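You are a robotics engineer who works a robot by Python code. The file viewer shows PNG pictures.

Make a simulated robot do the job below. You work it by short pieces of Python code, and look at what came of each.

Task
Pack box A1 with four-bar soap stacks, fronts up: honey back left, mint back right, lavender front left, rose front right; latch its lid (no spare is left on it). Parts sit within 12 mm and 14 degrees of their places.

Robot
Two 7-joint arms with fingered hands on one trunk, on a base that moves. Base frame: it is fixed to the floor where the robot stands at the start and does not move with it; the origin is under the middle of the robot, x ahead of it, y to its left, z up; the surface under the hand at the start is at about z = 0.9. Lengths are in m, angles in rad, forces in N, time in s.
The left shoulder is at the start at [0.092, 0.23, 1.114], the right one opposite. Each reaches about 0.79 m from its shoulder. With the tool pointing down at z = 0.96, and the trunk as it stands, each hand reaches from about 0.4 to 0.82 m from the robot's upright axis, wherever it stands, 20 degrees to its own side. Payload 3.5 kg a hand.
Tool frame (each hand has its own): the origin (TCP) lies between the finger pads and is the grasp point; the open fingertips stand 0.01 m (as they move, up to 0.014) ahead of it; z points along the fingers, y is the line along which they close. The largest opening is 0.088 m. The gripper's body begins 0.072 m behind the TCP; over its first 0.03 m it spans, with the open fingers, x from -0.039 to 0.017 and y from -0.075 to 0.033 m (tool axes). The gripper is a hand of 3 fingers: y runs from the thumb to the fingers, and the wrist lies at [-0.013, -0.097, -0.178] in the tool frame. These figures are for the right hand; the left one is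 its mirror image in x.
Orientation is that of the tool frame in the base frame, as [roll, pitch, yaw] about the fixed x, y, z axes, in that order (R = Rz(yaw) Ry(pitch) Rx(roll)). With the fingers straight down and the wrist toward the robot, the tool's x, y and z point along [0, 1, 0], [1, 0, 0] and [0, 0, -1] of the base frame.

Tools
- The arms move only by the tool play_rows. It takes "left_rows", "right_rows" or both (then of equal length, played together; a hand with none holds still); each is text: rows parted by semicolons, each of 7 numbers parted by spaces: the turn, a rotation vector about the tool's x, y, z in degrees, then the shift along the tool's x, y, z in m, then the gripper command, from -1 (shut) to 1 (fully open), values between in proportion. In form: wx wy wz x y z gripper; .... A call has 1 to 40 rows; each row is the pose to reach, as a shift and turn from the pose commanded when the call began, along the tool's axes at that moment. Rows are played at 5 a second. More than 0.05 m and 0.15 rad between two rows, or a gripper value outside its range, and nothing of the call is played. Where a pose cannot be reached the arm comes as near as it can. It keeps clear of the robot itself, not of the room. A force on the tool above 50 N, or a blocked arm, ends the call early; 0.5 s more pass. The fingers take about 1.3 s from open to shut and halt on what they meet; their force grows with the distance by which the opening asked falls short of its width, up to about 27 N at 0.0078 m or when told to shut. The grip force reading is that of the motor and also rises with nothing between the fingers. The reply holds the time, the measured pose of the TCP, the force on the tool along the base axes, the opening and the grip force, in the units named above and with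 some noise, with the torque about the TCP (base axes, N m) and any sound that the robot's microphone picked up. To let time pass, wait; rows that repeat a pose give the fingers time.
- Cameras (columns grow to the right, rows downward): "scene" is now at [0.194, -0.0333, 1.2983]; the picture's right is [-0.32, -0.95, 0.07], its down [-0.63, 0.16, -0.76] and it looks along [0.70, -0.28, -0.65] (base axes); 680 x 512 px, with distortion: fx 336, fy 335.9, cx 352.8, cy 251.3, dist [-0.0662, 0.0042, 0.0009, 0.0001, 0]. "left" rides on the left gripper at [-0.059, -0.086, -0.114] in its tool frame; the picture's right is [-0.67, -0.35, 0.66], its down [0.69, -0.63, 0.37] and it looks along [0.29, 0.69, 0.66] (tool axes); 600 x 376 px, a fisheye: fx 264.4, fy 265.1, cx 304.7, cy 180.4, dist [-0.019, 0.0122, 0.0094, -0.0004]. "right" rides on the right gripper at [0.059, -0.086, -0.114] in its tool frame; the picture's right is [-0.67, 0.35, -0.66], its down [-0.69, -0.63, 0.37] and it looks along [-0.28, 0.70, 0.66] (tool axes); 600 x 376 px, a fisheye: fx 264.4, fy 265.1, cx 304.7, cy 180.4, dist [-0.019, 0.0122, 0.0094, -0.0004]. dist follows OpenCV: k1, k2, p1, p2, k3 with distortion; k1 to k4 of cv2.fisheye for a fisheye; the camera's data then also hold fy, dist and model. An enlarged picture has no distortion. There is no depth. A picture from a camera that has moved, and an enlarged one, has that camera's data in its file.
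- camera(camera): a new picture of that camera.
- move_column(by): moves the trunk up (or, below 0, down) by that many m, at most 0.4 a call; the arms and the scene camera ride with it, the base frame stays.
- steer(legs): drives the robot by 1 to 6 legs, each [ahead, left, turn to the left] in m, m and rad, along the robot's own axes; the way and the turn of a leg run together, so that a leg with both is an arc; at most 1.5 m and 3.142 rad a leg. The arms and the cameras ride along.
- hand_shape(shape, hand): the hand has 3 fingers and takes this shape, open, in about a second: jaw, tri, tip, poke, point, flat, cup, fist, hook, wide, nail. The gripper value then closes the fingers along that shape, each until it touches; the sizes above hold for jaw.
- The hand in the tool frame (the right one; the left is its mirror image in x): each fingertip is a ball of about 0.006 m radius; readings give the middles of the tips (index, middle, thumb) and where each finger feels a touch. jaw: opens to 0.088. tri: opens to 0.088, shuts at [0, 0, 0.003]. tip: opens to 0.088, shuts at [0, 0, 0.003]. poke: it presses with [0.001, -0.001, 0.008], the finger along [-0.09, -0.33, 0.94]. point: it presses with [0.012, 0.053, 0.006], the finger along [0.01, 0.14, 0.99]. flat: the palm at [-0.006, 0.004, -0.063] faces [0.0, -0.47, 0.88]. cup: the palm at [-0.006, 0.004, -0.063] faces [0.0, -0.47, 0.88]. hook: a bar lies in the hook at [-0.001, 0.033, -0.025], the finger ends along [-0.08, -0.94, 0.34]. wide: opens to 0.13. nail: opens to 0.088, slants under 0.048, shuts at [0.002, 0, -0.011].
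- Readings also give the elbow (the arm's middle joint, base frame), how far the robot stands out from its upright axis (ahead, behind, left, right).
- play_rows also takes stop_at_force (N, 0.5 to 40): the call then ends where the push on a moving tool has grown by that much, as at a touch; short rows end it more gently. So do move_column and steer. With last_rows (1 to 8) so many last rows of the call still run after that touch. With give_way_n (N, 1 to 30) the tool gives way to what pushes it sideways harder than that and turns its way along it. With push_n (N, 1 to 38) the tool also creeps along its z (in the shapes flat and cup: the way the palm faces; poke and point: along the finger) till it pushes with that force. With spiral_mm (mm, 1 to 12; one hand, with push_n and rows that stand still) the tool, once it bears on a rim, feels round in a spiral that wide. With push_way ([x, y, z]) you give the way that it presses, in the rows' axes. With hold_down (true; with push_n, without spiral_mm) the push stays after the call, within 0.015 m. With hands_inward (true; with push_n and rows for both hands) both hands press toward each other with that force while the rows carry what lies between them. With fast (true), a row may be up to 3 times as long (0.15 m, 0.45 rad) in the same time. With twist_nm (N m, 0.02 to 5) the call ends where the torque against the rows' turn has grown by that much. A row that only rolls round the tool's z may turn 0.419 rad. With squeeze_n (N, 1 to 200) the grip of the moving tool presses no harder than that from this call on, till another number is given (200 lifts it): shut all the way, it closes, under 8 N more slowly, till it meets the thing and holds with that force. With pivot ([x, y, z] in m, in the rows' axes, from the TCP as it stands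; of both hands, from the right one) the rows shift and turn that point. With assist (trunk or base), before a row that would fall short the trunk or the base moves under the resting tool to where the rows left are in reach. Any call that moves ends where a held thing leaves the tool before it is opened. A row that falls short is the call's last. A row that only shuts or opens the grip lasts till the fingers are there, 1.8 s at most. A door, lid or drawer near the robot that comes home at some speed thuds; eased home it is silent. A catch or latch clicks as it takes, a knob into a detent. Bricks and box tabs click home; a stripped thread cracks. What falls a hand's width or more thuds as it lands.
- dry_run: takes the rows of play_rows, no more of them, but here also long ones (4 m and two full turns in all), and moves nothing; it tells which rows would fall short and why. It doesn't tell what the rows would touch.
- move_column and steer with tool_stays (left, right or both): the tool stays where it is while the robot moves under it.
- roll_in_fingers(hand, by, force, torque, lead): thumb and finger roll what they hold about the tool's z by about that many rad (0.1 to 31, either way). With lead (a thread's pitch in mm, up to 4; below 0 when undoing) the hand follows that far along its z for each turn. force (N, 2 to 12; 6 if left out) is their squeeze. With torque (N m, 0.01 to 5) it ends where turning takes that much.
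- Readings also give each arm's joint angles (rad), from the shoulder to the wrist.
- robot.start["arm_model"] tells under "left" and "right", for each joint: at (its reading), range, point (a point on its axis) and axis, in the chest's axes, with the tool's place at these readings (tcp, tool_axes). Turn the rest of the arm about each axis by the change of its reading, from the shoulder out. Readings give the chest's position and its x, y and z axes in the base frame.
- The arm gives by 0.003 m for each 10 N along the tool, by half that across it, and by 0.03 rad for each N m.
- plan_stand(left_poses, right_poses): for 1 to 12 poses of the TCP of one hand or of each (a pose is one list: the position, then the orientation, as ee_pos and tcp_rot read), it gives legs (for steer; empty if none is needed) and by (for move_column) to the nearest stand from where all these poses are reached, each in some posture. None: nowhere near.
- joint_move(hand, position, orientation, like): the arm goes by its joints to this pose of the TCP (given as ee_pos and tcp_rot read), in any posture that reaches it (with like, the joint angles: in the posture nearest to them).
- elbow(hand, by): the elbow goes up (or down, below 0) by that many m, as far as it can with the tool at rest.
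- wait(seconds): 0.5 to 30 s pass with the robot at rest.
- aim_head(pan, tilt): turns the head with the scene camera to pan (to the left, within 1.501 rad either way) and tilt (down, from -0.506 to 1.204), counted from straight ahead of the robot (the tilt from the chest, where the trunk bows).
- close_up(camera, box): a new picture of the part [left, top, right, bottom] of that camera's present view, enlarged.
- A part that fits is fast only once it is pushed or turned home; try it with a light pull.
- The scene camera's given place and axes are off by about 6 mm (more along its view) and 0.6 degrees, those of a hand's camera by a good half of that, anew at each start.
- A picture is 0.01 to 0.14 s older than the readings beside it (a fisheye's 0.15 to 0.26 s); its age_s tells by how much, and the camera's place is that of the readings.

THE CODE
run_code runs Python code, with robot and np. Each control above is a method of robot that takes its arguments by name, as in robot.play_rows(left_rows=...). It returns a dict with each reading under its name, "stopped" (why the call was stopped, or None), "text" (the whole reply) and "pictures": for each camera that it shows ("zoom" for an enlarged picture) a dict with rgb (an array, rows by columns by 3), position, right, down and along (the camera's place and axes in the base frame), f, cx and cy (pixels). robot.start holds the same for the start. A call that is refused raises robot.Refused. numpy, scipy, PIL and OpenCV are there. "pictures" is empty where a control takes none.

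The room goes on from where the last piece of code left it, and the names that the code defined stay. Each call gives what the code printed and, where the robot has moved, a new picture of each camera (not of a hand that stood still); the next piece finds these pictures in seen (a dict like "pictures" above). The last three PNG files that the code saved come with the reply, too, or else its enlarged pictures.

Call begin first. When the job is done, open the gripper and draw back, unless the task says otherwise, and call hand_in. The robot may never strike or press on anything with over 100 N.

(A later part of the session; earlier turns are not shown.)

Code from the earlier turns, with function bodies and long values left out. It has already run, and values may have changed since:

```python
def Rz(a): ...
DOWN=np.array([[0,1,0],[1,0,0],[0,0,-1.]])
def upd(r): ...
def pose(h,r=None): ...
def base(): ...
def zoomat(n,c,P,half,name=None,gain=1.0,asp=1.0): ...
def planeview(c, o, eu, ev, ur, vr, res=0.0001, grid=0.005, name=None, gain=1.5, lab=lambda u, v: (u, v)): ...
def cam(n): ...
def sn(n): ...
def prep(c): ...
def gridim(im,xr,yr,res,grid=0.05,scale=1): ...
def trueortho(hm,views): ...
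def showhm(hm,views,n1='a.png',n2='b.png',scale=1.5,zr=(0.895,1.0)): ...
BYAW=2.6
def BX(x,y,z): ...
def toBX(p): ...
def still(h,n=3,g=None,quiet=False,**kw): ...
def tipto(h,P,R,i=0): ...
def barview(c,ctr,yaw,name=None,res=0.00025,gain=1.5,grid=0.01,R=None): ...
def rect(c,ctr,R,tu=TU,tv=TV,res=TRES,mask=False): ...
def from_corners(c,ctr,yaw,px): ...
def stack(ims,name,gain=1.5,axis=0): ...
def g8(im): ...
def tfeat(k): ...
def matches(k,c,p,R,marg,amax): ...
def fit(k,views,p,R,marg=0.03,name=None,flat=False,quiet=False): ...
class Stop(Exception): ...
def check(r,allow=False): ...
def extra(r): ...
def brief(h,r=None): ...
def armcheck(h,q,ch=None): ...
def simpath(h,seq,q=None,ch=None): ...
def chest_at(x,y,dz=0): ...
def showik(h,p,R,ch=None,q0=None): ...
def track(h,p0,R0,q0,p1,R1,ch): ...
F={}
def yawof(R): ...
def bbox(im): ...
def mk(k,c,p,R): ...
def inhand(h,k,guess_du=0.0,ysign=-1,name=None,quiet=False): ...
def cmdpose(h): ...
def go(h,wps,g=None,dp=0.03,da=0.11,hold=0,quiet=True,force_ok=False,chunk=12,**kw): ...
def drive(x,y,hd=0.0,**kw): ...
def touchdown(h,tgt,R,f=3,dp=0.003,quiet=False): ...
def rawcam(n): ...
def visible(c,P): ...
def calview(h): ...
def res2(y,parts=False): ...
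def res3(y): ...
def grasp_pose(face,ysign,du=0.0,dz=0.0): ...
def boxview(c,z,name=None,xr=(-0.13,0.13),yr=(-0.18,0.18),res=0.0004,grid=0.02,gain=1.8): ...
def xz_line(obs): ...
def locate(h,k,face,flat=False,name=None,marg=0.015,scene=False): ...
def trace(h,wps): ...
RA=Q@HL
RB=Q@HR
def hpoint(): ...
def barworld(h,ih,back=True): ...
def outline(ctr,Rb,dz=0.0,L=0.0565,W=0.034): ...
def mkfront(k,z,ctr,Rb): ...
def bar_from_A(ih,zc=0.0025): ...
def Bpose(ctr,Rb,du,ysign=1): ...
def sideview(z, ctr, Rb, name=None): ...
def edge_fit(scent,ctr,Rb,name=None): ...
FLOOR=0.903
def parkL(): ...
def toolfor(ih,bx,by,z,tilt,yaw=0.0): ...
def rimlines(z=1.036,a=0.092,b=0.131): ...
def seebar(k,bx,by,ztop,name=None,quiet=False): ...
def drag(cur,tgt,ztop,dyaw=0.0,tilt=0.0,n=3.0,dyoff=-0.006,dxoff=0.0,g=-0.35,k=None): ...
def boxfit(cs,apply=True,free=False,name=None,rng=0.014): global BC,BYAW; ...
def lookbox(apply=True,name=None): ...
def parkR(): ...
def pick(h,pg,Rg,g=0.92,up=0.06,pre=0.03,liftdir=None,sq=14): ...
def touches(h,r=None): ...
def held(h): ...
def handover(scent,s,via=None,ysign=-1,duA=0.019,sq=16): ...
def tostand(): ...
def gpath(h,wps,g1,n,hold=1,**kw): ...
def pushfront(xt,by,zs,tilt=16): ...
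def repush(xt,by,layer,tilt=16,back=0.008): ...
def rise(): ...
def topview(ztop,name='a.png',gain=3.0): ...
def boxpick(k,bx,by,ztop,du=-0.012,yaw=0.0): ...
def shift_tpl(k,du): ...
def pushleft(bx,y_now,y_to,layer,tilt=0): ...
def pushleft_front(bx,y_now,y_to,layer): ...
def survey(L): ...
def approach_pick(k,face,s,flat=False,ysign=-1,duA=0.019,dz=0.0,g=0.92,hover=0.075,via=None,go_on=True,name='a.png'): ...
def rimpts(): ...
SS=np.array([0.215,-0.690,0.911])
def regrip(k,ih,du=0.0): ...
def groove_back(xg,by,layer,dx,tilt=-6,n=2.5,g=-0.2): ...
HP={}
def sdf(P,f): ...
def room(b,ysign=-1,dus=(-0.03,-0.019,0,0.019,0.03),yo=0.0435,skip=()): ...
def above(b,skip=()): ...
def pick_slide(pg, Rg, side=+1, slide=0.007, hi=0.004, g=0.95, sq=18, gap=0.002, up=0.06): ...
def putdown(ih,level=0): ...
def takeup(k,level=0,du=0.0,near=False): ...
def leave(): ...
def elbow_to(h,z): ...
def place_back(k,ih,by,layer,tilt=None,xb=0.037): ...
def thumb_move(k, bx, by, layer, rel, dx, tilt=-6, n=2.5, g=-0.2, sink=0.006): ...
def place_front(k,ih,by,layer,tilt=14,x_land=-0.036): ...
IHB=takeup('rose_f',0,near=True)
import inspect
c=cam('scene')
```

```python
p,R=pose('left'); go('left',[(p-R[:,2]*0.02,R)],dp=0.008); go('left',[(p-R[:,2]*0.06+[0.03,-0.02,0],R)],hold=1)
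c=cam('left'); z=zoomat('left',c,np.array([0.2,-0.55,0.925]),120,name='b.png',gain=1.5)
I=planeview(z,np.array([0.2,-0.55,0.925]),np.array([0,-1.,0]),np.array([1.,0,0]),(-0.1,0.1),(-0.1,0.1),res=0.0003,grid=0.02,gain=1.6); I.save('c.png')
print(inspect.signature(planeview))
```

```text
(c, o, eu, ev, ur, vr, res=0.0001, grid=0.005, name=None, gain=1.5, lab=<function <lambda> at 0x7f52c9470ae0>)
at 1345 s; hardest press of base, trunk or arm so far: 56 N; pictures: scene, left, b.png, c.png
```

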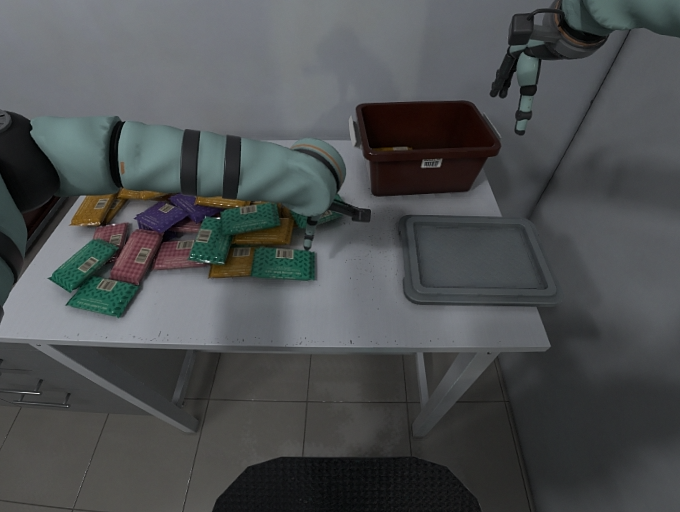

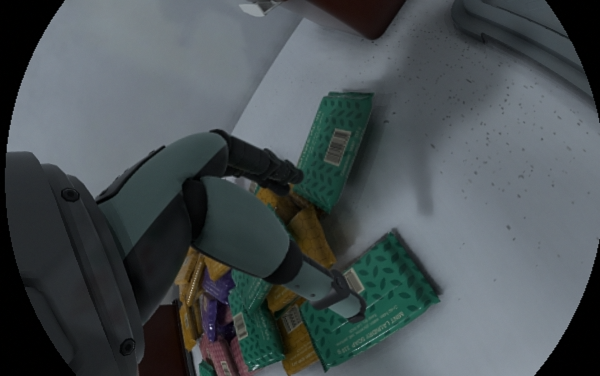

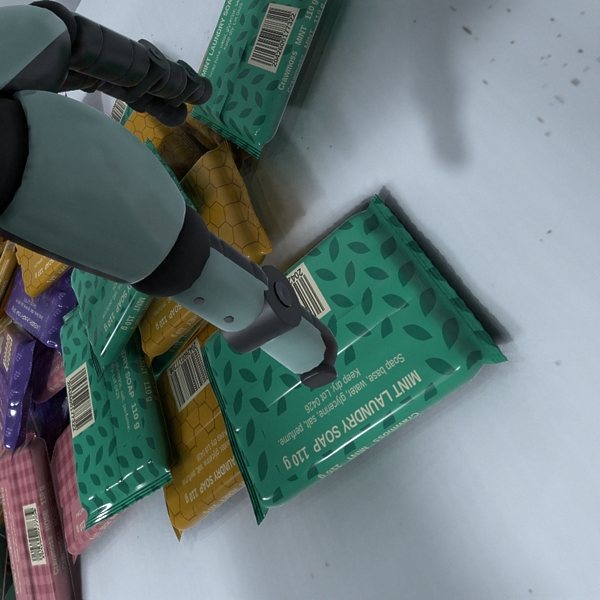

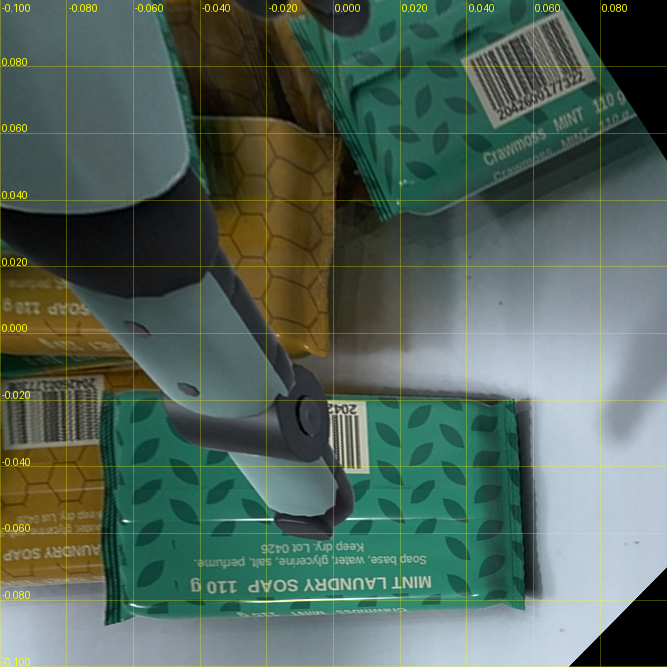

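```python
f=locate('left','mint_b',(np.array([0.1486,-0.5436,0.9275]),HP['M2'][1]),scene=True)
pg,Rg=grasp_pose(f,-1,du=-0.028)
pick_slide(pg,Rg,side=+1,slide=0.0,hi=0.002,g=0.92,gap=0.003)
IHB=handover('mint',-1,duA=0.028,sq=18); HP.pop('M2')
```

```text
mint_b face [ 0.1502 -0.5431  0.9249] yaw 92.6 n [ 0.015 -0.191  0.982] matches [258, 358] rms mm 0.04
down [-0.0016 -0.0057 -0.0026] False [None, None, None]
slid [-0.0009 -0.0092 -0.0011] False [[-0.0053, 0.0403, -0.0003], None, None]
touch [[-0.005, 0.0346, 0.0034], [0.0092, 0.037, 0.004], [-0.0008, -0.0331, 0.0028]]
in hand: centre [0.0325 0.0047 0.0024] rot err deg [-0.2 -4.9  2.5]
edge fit [-0.0003 -0.0259] 98
B err [ 0.0002  0.0017 -0.0003] duB -0.0035
in hand: centre [ 0.0016 -0.0016  0.0036] rot err deg [ 0.2  1.3 -0.3]
touch [[0.0055, 0.0355, 0.0045], [-0.0087, 0.0347, 0.0038], [0.0007, -0.0346, 0.003]]
at 1396 s; hardest press of base, trunk or arm so far: 56 N; pictures: scene, right, left, e.png
```

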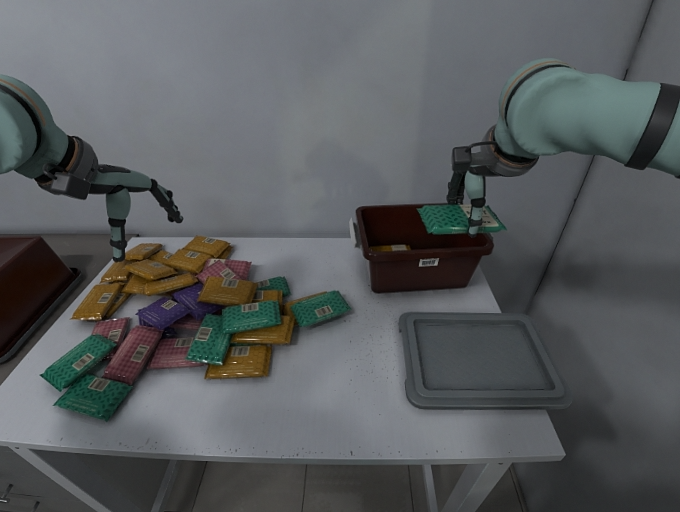

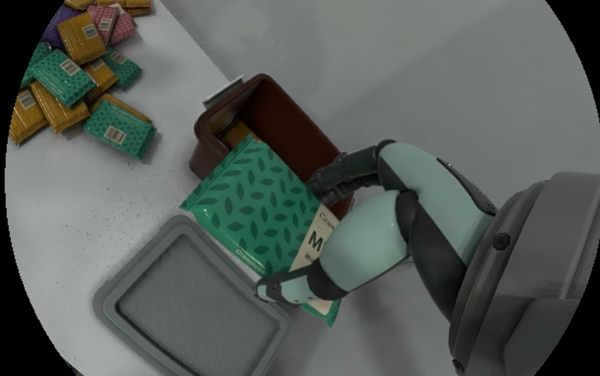

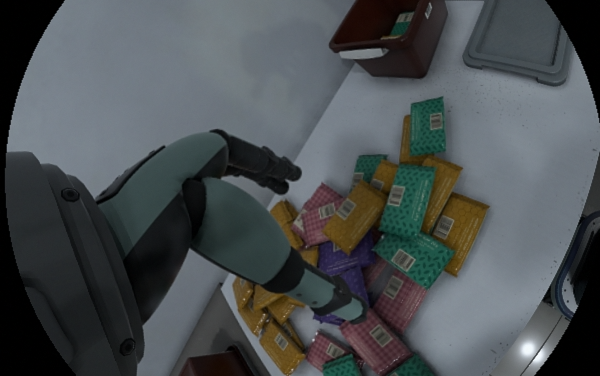

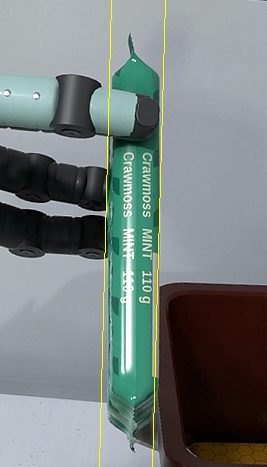

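```python
tostand(); go('right',[([SS[0]+0.05,SS[1]-0.06,1.13],DOWN)],hold=1)
IHB=inhand('right','mint_f',guess_du=0,ysign=1)
place_back('mint_f',IHB,-0.058,2); rise(); lookbox()
survey([('lavender',-0.04,0.056,2),('honey',0.038,0.056,2),('rose',-0.036,-0.06,2),('mint',0.034,-0.058,2)]); topview(FLOOR+0.032)
```

```text
base [-0.2351 -0.6352 -0.0017] None [0.615, 0.259, 0.561, 0.479]
  > right_touch: [[0.0049, 0.0353, 0.0039], [-0.0099, 0.0349, 0.0042], [-0.0009, -0.0335, 0.0031]]
in hand: centre [ 0.0012 -0.0019  0.0038] rot err deg [ 0.  -0.8 -0.2]
x0 0.0335 dz 0.0005 False err [-0.0017 -0.0001  0.0005]
open [[0.0723, -0.0543, 0.9565], [0.0717, -0.0687, 0.9559], [-0.0136, -0.058, 0.9426]] [None, None, [0.0028, -0.0499, 0.0081]]
mint_f box xy [ 0.0303 -0.061   0.9371] at nominal z [ 0.0319 -0.0619] yaw 0.3 tilt [0.1 0.2]
box shift [-0.0009 -0.0003] yaw -0.06  n 111 nx+- 48 49 ny+- 14 0 med 0.42 mm
BC [ 0.4428 -0.8288  0.    ] BYAW 4.76
lavender_f box xy [-0.0434  0.0548  0.9367] at nominal z [-0.0432  0.0552] yaw -1.1 tilt [0.1 0.3]
honey_f box xy [0.0361 0.0542 0.94  ] at nominal z [0.0378 0.0553] yaw 0.1 tilt [0.1 0.7]
rose_f box xy [-0.0366 -0.061   0.9382] at nominal z [-0.0363 -0.0614] yaw -0.3 tilt [ 1.2 -1.5]
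mint_f box xy [ 0.0327 -0.0618  0.9361] at nominal z [ 0.033 -0.062] yaw 0.3 tilt [-1.1  0.5]
at 1414 s; hardest press of base, trunk or arm so far: 56 N; pictures: scene, right, left, a.png
```

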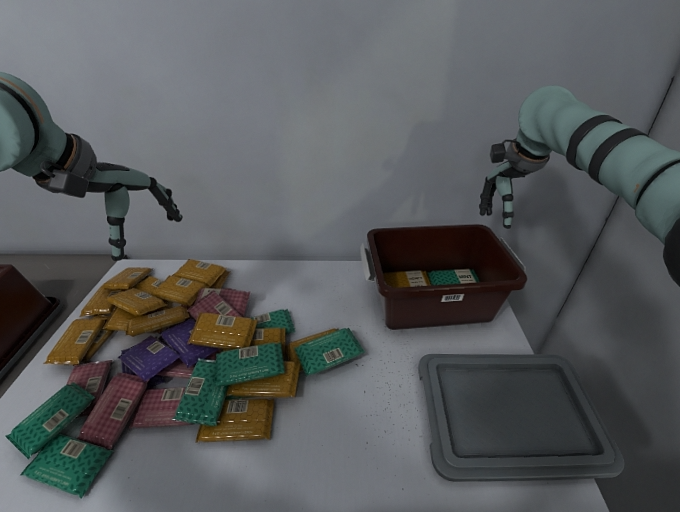

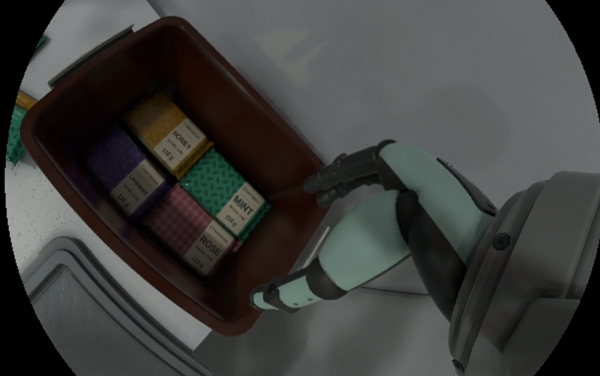

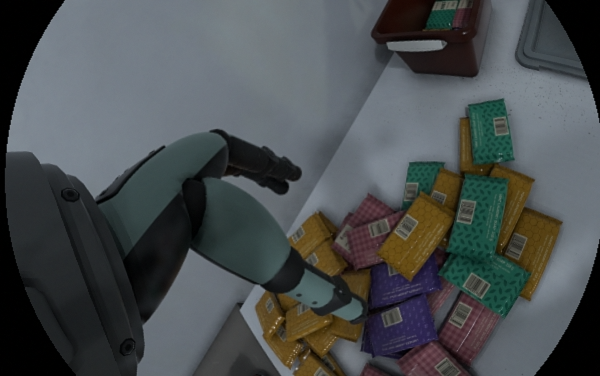

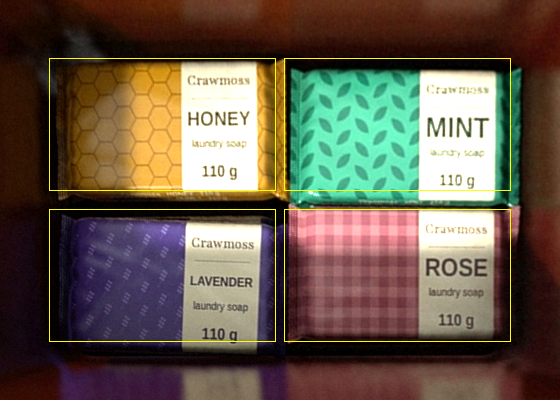

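```python
parkR(); drive(-0.27,-0.45); upd(robot.aim_head(pan=0.0,tilt=0.8))
KN={'L':'lavender','H':'honey','R':'rose','M':'mint'}
def refit(names,cams=('scene','left')):
    cs={n:cam(n) for n in cams}
    for b in names:
        vs=[]
        for n,c in cs.items():
            half=np.clip(0.08*c['f']/np.linalg.norm(HP[b][0]-c['position']),45,140); vs.append(zoomat(n,c,HP[b][0],half))
        print(b,end=' '); f=fit(KN[b[0]]+'_b',vs,*HP[b],marg=0.012)
        if f is not None and np.linalg.norm(f[0]-HP[b][0])<0.015: HP[b]=f
go('left',[([0.20,-0.21,1.10],Rz(-10)@DOWN)],g=1.0,hold=1)
refit(['H6','L3','L4','H2','R5','R3','M4'])
c=cam('scene'); z=zoomat('scene',c,np.array([0.27,-0.3,0.93]),120,name='a.png',asp=1.3,gain=1.3)
for b in ['H6','L3','R3']: room(b); above(b)
```

```text
base [-0.2699 -0.4482 -0.0007] None [0.611, 0.25, 0.561, 0.506]
H6 honey_b face [ 0.3528 -0.2488  0.9421] yaw 121.8 n [0.342 0.103 0.934] matches [123, 377] rms mm 0.12
L3 lavender_b face [ 0.2637 -0.2679  0.9401] yaw 55.1 n [0.112 0.168 0.979] matches [557, 665] rms mm 0.07
L4 lavender_b face [ 0.3065 -0.3316  0.9357] yaw 48.4 n [ 0.121 -0.119  0.986] matches [387, 376] rms mm 0.06
H2 honey_b face [ 0.3138 -0.3992  0.953 ] yaw 86.2 n [-0.187 -0.081  0.979] matches [643, 601] rms mm 0.04
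R5 rose_b face [ 0.3664 -0.3649  0.9381] yaw 50.1 n [-0.223 -0.031  0.974] matches [234, 218] rms mm 0.09
R3 rose_b face [ 0.1683 -0.246   0.9244] yaw -10.8 n [-0.181  0.031  0.983] matches [629, 557] rms mm 0.12
M4 mint_b face [ 0.2453 -0.4647  0.9501] yaw 104.1 n [ 0.01  -0.024  1.   ] matches [340, 175] rms mm 0.08
H6 -0.03 ['idx 44 R5', 'mid 52 R5', 'thb 3 L4']
H6 -0.019 ['idx 50 R5', 'mid 60 R5', 'thb 2 L4']
H6 0 ['idx 59 L3', 'mid 55 L3', 'thb 1 L4']
H6 0.019 ['idx 54 L3', 'mid 54 L3', 'thb 11 L3']
H6 0.03 ['idx 54 L3', 'mid 57 L3', 'thb 13 L3']
H6 covered by {}
L3 -0.03 ['idx -8 L4', 'mid -11 L4', 'thb -2 R3']
L3 -0.019 ['idx -10 L4', 'mid -12 L4', 'thb -5 R3']
L3 0 ['idx -12 L4', 'mid -11 L4', 'thb -6 R3']
L3 0.019 ['idx -10 L4', 'mid -8 L4', 'thb 1 R3']
L3 0.03 ['idx -9 L4', 'mid -12 H6', 'thb 7 R3']
L3 covered by {'H6': (0.008, 2)}
R3 -0.03 ['idx 6 R4', 'mid -8 R4', 'thb -2 M6']
R3 -0.019 ['idx -5 R4', 'mid -10 R4', 'thb -5 M6']
R3 0 ['idx -9 R4', 'mid -6 R4', 'thb -10 M6']
R3 0.019 ['idx -6 R4', 'mid -3 R4', 'thb 5 M6']
R3 0.03 ['idx -4 R4', 'mid -1 R4', 'thb 15 M6']
R3 covered by {'L3': (0.003, 4)}
at 1421 s; hardest press of base, trunk or arm so far: 56 N; pictures: scene, right, left, a.png
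```

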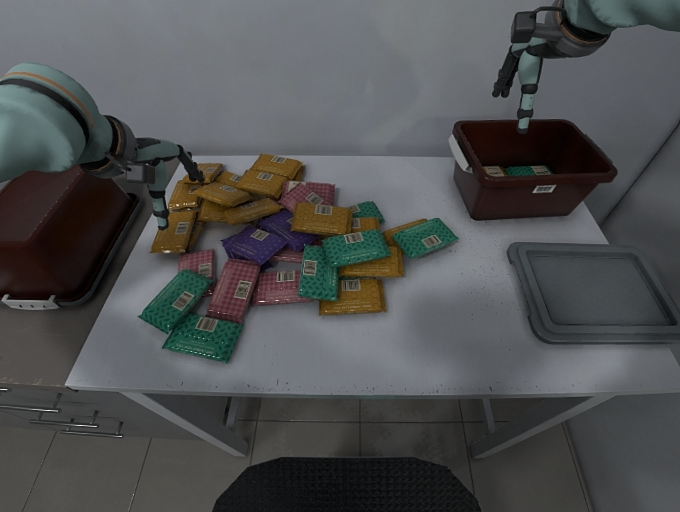

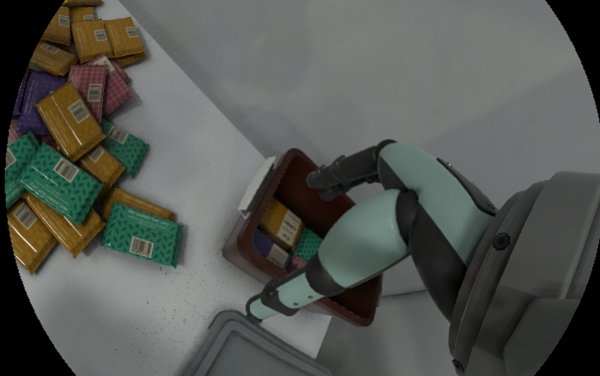

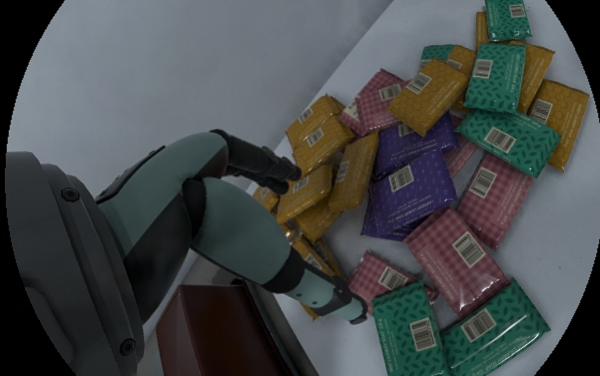

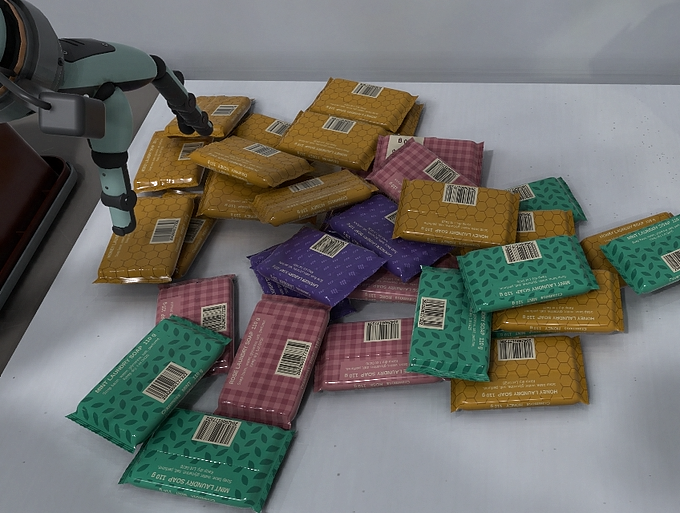

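```python
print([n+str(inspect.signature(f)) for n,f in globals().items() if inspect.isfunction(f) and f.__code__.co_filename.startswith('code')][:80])
go('left',[([0.33,-0.22,1.06],Rz(10)@DOWN)],g=1.0,hold=1)
c=cam('left'); z=zoomat('left',c,np.array([0.33,-0.28,0.935]),170,name='b.png',gain=1.6)
I=planeview(z,np.array([0,0,0.94]),np.array([0,-1.,0]),np.array([1.,0,0]),(0.12,0.47),(0.18,0.52),res=0.0004,grid=0.02,gain=1.8); I.save('c.png')
```

```text
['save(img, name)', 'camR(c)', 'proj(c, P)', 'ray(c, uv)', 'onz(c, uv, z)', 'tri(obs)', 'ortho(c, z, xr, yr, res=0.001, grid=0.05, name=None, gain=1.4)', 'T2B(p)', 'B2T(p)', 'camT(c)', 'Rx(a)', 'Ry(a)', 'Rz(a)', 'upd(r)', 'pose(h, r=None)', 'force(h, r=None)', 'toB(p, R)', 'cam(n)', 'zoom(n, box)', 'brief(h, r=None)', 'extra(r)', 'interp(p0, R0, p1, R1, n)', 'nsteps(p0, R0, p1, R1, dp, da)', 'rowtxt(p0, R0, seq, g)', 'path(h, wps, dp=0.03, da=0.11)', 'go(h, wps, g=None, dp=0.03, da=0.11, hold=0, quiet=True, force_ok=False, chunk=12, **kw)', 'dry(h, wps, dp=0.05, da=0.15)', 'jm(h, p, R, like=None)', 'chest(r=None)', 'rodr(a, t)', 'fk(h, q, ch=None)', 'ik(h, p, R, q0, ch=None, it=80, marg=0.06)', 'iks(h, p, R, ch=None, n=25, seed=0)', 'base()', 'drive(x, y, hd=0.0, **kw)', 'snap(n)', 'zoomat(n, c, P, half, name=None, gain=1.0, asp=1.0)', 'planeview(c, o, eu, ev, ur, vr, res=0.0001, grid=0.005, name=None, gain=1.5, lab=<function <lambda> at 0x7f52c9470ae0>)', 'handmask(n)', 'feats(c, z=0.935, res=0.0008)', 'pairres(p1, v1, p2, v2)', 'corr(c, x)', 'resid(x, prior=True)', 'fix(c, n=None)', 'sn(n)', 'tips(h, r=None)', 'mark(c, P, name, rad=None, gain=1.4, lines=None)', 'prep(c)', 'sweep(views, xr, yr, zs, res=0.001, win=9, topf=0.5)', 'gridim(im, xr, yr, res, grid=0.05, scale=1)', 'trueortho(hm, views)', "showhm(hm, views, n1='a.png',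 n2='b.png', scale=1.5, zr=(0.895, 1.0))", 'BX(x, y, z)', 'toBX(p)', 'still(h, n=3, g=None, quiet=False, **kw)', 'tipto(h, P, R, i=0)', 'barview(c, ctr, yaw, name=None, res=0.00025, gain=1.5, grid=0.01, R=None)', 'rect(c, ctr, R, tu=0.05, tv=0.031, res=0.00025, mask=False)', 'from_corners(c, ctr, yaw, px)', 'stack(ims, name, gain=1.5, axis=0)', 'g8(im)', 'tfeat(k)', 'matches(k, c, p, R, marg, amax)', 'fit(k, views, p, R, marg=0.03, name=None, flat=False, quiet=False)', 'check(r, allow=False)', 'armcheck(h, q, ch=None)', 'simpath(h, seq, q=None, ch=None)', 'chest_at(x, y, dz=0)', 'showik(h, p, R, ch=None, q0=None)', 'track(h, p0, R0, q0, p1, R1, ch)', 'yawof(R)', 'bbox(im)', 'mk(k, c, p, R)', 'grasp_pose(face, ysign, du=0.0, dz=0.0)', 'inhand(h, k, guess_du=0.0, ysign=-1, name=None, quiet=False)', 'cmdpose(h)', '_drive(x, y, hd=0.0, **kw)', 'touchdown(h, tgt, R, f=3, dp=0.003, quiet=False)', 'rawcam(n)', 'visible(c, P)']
at 1422 s; hardest press of base, trunk or arm so far: 56 N; pictures: scene, left, b.png, c.png
```

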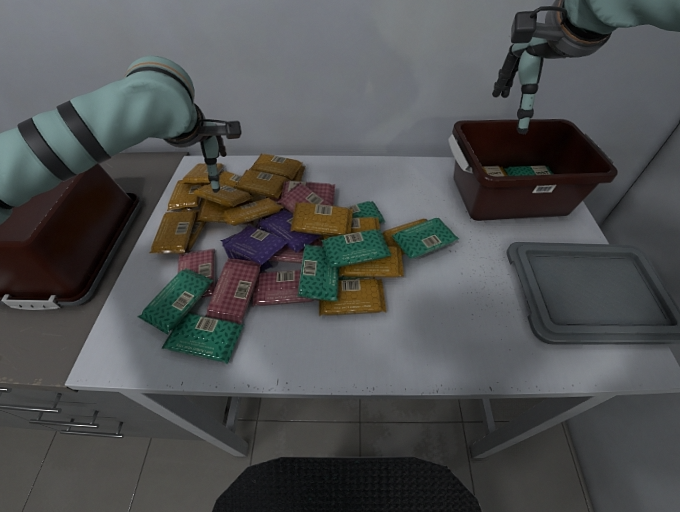

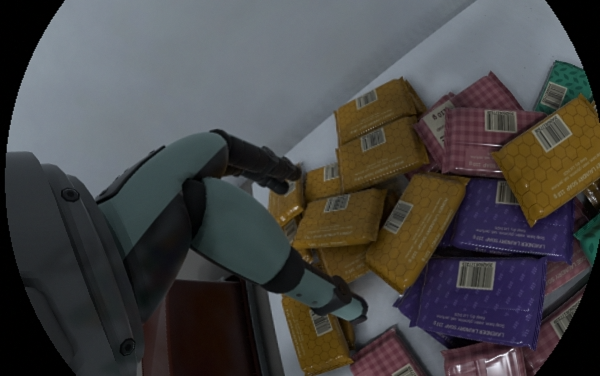

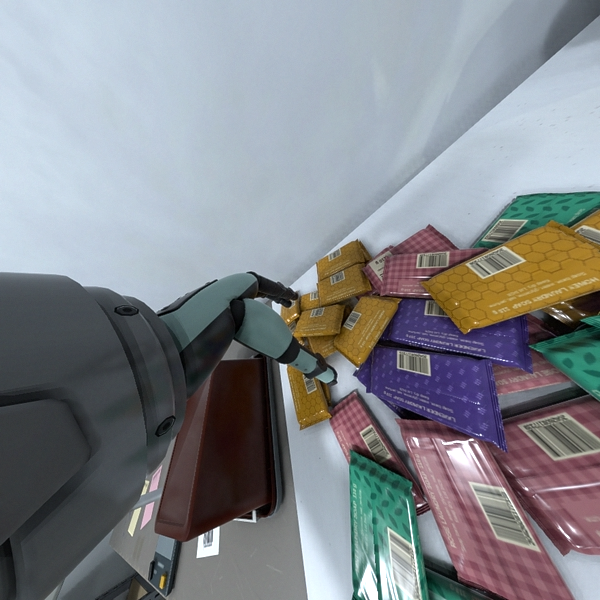

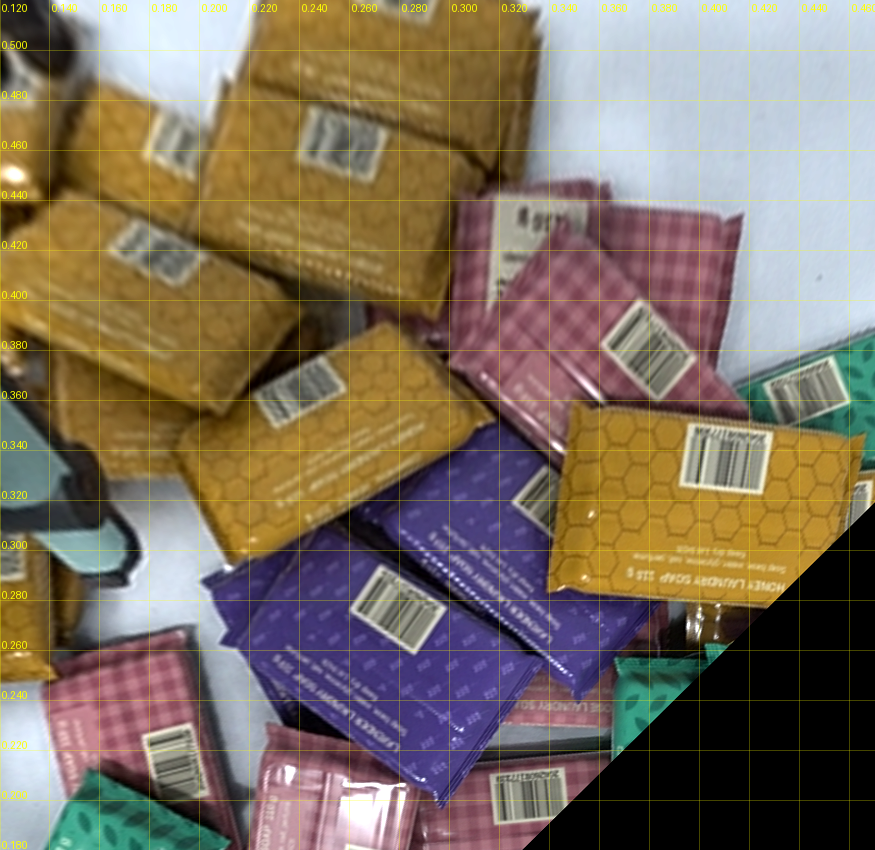

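```python
HP['H8']=(np.array([0.44,-0.257,0.935]),Rz(72)); HP['H9']=(np.array([0.398,-0.178,0.95]),Rz(62))
for b in ['H8','H9']:
    f=locate('left','honey_b',HP[b],scene=True,marg=0.025)
    if f is not None: HP[b]=f
room('H6',dus=(-0.028,-0.019,-0.01)); above('H6')
pg,Rg=grasp_pose(HP['H6'],-1,du=-0.019); print(pg,Rg.round(2)); showik('left',pg,Rg)
```

```text
honey_b face [ 0.4492 -0.2509  0.9344] yaw 72.5 n [-0.     0.002  1.   ] matches [645, 464] rms mm 0.10
honey_b face [ 0.4041 -0.1754  0.9443] yaw 66.0 n [ 0.328 -0.144  0.934] matches [566, 94] rms mm 0.12
H6 -0.028 ['idx -2 H8', 'mid -2 H9', 'thb 3 L4']
H6 -0.019 ['idx 2 H9', 'mid -7 H9', 'thb 2 L4']
H6 -0.01 ['idx -4 H9', 'mid -10 H9', 'thb 1 L4']
H6 covered by {'H8': (0.003, 1), 'H9': (0.003, 5)}
[ 0.361  -0.2653  0.9355] [[-0.52  0.78 -0.34]
 [ 0.85  0.52 -0.1 ]
 [ 0.1  -0.34 -0.93]]
left [ 0.36 -0.27  0.94] q [ 1.5   0.51 -1.52  0.74  1.85 -1.54  1.58] e 0.000 elb [ 0.08 -0.18  1.2 ] []
at 1422 s; hardest press of base, trunk or arm so far: 56 N; pictures: 1586_zoom.png, 1588_zoom.png, 1590_zoom.png
```

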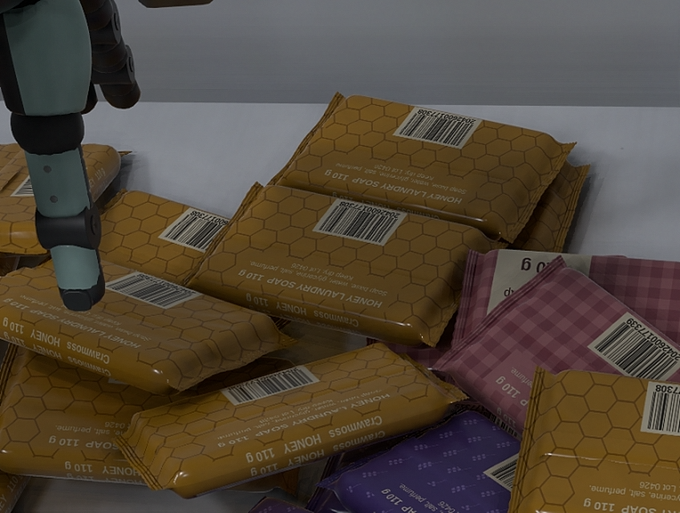

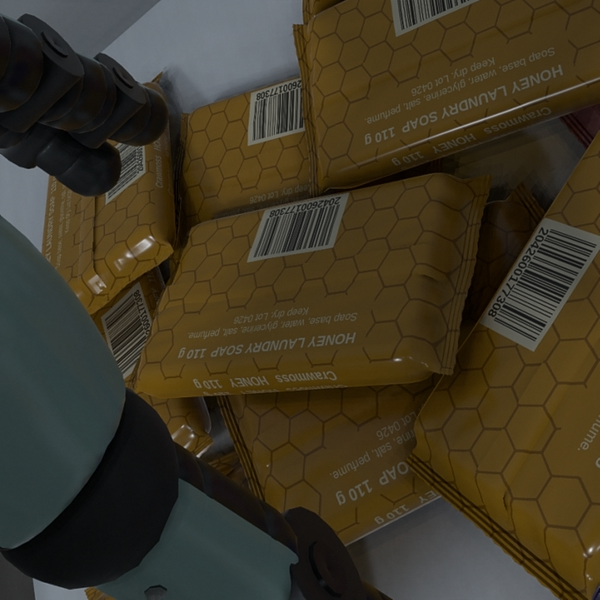

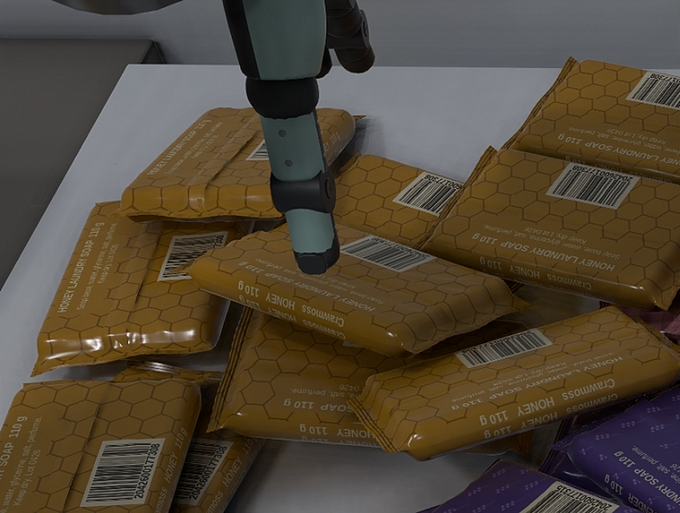

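```python
parkL(); drive(-0.32,-0.60); upd(robot.aim_head(pan=0.0,tilt=0.8))
room('M4',dus=(-0.028,-0.019,0,0.019))
f,pg,Rg=approach_pick('mint_b',HP['M4'],-1,go_on=False)
c=cam('left'); z=zoomat('left',c,f[0]+[0.02,0,0],130,name='b.png',gain=1.6)
```

```text
base [-0.3167 -0.6027 -0.0037] None [0.611, 0.263, 0.558, 0.508]
M4 -0.028 ['idx 25 H2', 'mid 11 H2', 'thb 20 H5']
M4 -0.019 ['idx 16 H2', 'mid 3 H2', 'thb 20 H5']
M4 0 ['idx -2 H2', 'mid -9 H2', 'thb 19 H5']
M4 0.019 ['idx -9 H2', 'mid -8 H2', 'thb 17 M5']
mint_b face [ 0.2455 -0.4638  0.9509] yaw 104.4 n [-0.006 -0.025  1.   ] matches [156, 314] rms mm 0.33
at 1430 s; hardest press of base, trunk or arm so far: 56 N; pictures: scene, right, left, a.png, b.png
```

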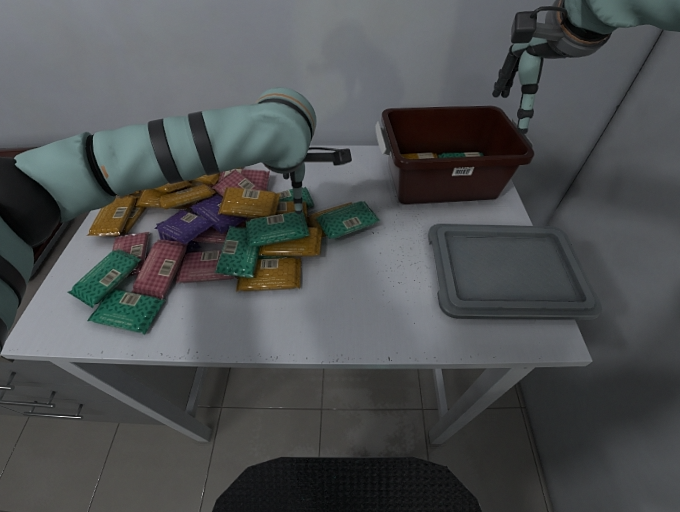

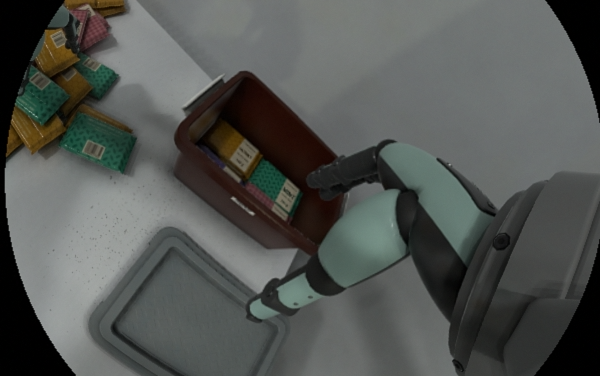

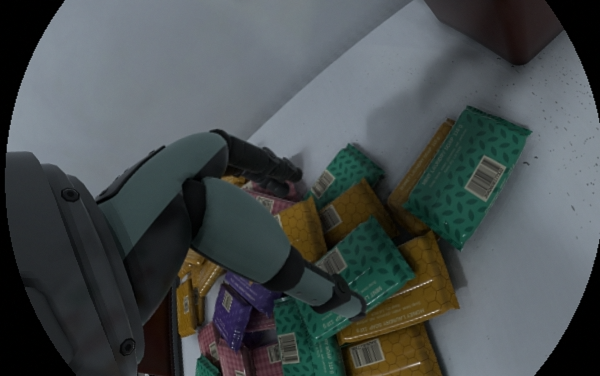

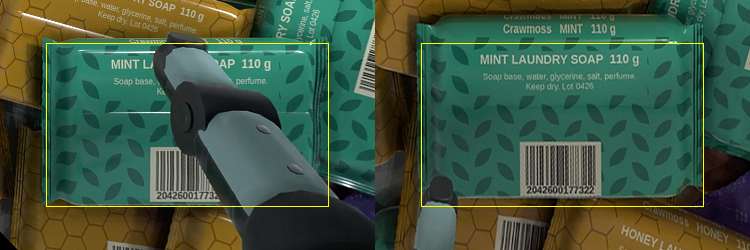

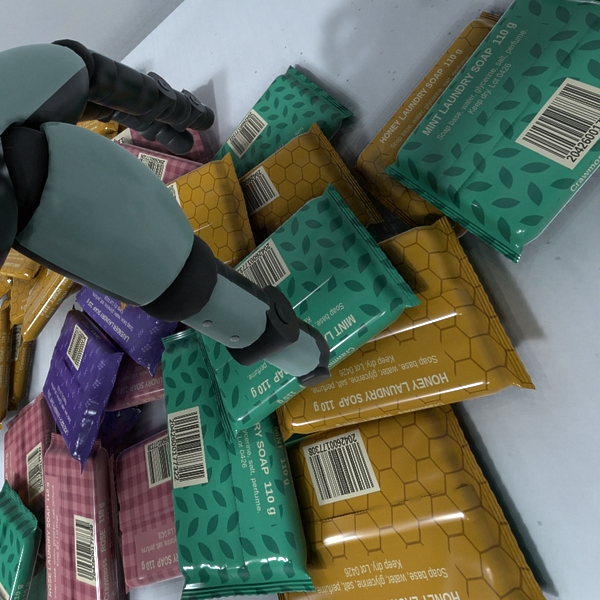

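```python
pg,Rg=grasp_pose(f,-1,du=-0.024,dz=0.0005)
go('left',[(pg-Rg[:,2]*0.06,Rg)]); pick('left',pg,Rg,g=0.92,sq=18)
IHB=handover('mint',-1,duA=0.024,sq=18); HP.pop('M4')
SS1=np.array(SS); SS2=SS1+[-0.105,0.015,0]; print(SS1,SS2,base())
```

```text
left p [ 0.2504 -0.4895  0.9429] z [ 0.01  0.03 -1.  ] y [0.97 0.25 0.02] F [ 0.5 -0.5 -0.5] open 0.0661 gf 18.0 q [ 1.3   0.7  -1.3   1.61  1.21 -1.66  2.02] elb [ 0.01 -0.26  1.16] 
  > left_touch: [[-0.0051, 0.035, 0.004], [0.0083, 0.0347, 0.0031], [0.0002, -0.0341, 0.0026]]
lifted: opening 0.0655 [-0.6  0.1 -0.3]
in hand: centre [0.0264 0.0006 0.0026] rot err deg [ 0.7 -1.5  0.5]
edge fit [ 0.0012 -0.0325] 65
B err [ 0.0009  0.     -0.0001] duB -0.0096
in hand: centre [0.0081 0.0007 0.0053] rot err deg [ 0.8 -1.3 -0.8]
touch [[0.005, 0.036, 0.0014], [-0.0095, 0.0367, 0.0042], [-0.0012, -0.0323, 0.0032]]
[ 0.215 -0.69   0.911] [ 0.11  -0.675  0.911] [-0.3166 -0.6025 -0.0037]
at 1465 s; hardest press of base, trunk or arm so far: 56 N; pictures: scene, right, left, e.png
```

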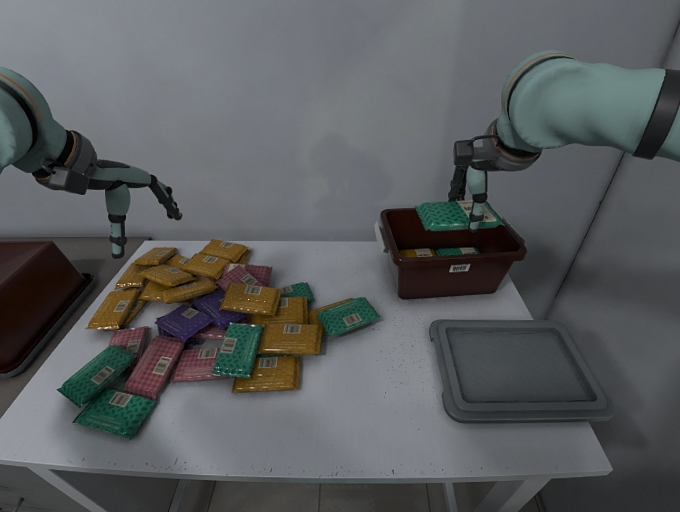

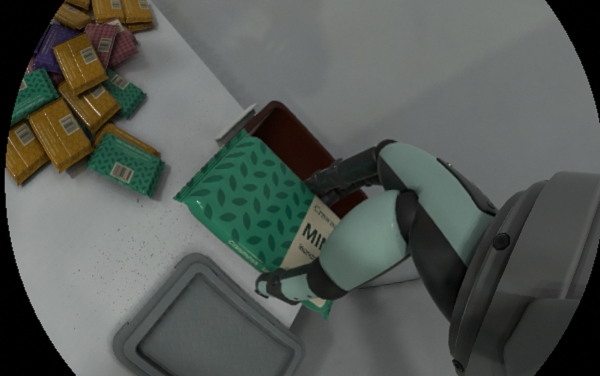

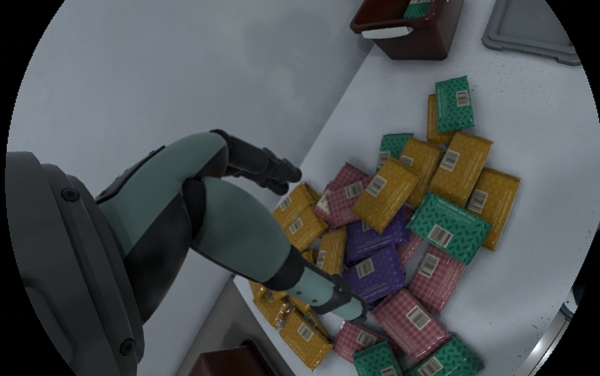

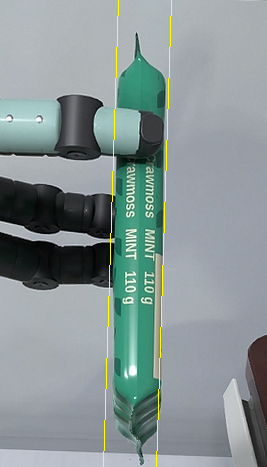

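```python
drive(-0.345,-0.62); SS=SS2.copy(); putdown(IHB,0); brief('right'); leave(); SS=SS1.copy()
drive(-0.27,-0.55); upd(robot.aim_head(pan=0.0,tilt=0.8))
room('H2',dus=(-0.028,-0.019,0,0.019))
f,pg,Rg=approach_pick('honey_b',HP['H2'],-1,go_on=False)
c=cam('left'); z=zoomat('left',c,f[0]+[0.02,0,0],130,name='b.png',gain=1.6)
```

```text
base [-0.3449 -0.6161  0.0003] None [0.611, 0.26, 0.554, 0.479]
  > right_touch: [[0.0053, 0.0366, 0.0011], [-0.01, 0.0369, 0.0045], [-0.0006, -0.0318, 0.0024]]
right p [ 0.1117 -0.6824  0.9139] z [-0.    0.02 -1.  ] y [ 1.   -0.02 -0.  ] F [-0.2  0.1  0. ] open 0.0791 gf 0.0 q [ 1.6   0.7  -1.85  1.96  1.08 -1.36  2.37] elb [-0.01 -0.94  1.25] 
base [-0.2705 -0.5501  0.0013] None [0.617, 0.256, 0.558, 0.501]
H2 -0.028 ['idx 11 R5', 'mid 10 R5', 'thb 8 M5']
H2 -0.019 ['idx 10 R5', 'mid 10 R5', 'thb 8 M5']
H2 0 ['idx 10 R5', 'mid 11 R5', 'thb 8 L4']
H2 0.019 ['idx 11 R5', 'mid 12 R5', 'thb -2 L4']
honey_b face [ 0.3094 -0.4002  0.958 ] yaw 85.5 n [-0.169 -0.06   0.984] matches [329, 606] rms mm 0.11
at 1491 s; hardest press of base, trunk or arm so far: 56 N; pictures: scene, right, left, a.png, b.png
```

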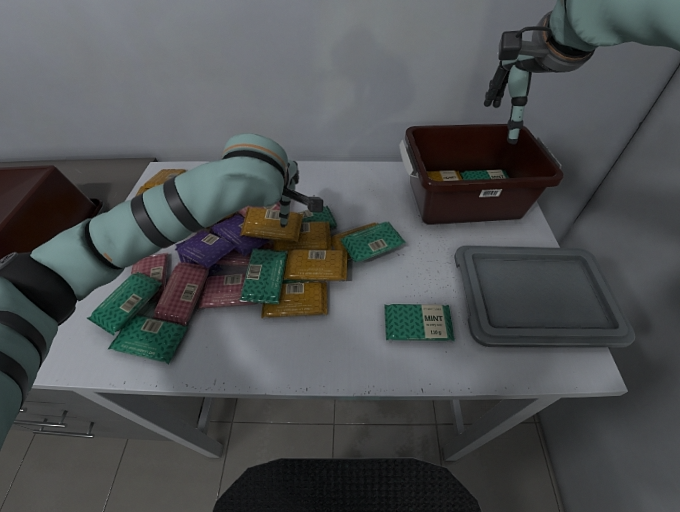

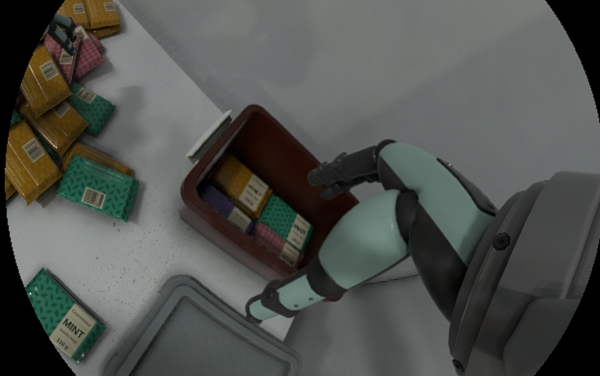

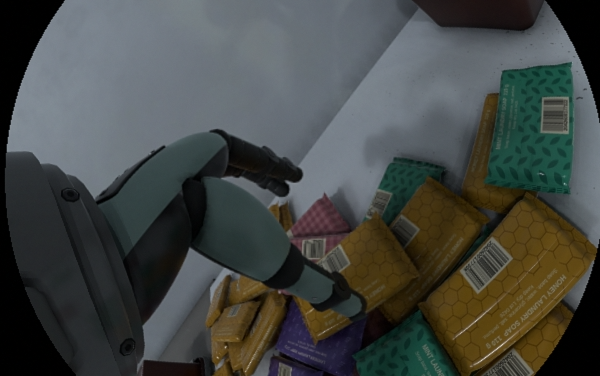

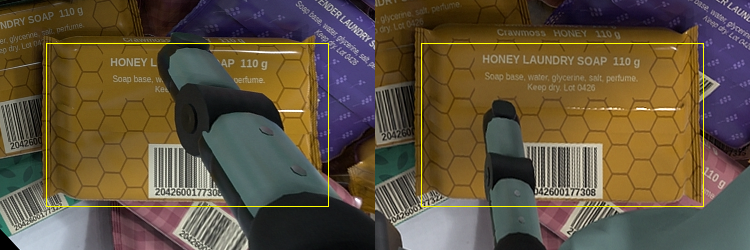

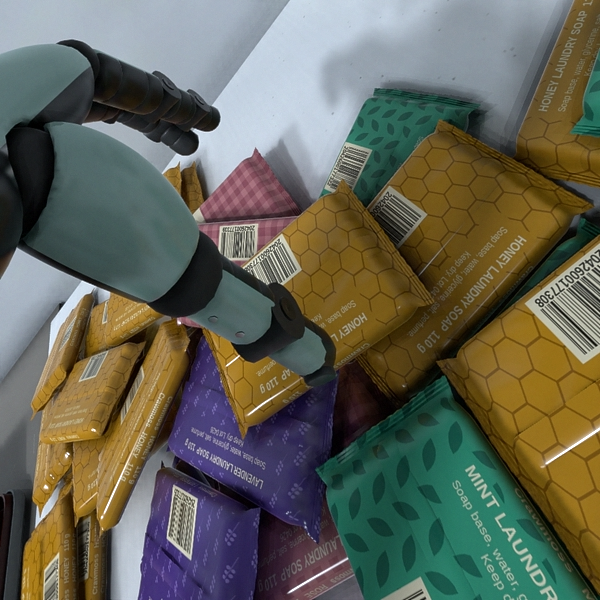

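```python
f1=locate('left','honey_b',f,scene=True)
f2=locate('left','honey_b',f,scene=False)
def zv(n,P):
    c=cam(n); half=np.clip(0.08*c['f']/np.linalg.norm(P-c['position']),45,140); return zoomat(n,c,P,half)
v1=zv('left',f[0]); p,R=pose('left')
go('left',[(p+[0.0,0.075,0.0],R)],hold=2); v2=zv('left',f[0]); f3=fit('honey_b',[v1,v2],*f,marg=0.012)
f4=fit('honey_b',[v2,zv('scene',f[0])],*f,marg=0.012)
```

```text
honey_b face [ 0.3093 -0.4002  0.9582] yaw 85.5 n [-0.17  -0.056  0.984] matches [318, 550] rms mm 0.12
honey_b face [ 0.3116 -0.3981  0.9556] yaw 85.9 n [-0.17  -0.08   0.982] matches [319] rms mm 0.03
honey_b face [ 0.3115 -0.3983  0.9561] yaw 85.8 n [-0.168 -0.081  0.983] matches [319, 637] rms mm 0.04
honey_b face [ 0.3141 -0.3984  0.9528] yaw 86.2 n [-0.196 -0.093  0.976] matches [647, 622] rms mm 0.09
at 1504 s; hardest press of base, trunk or arm so far: 56 N; pictures: scene, left, 1674_zoom.png, 1678_zoom.png, 1680_zoom.png
```

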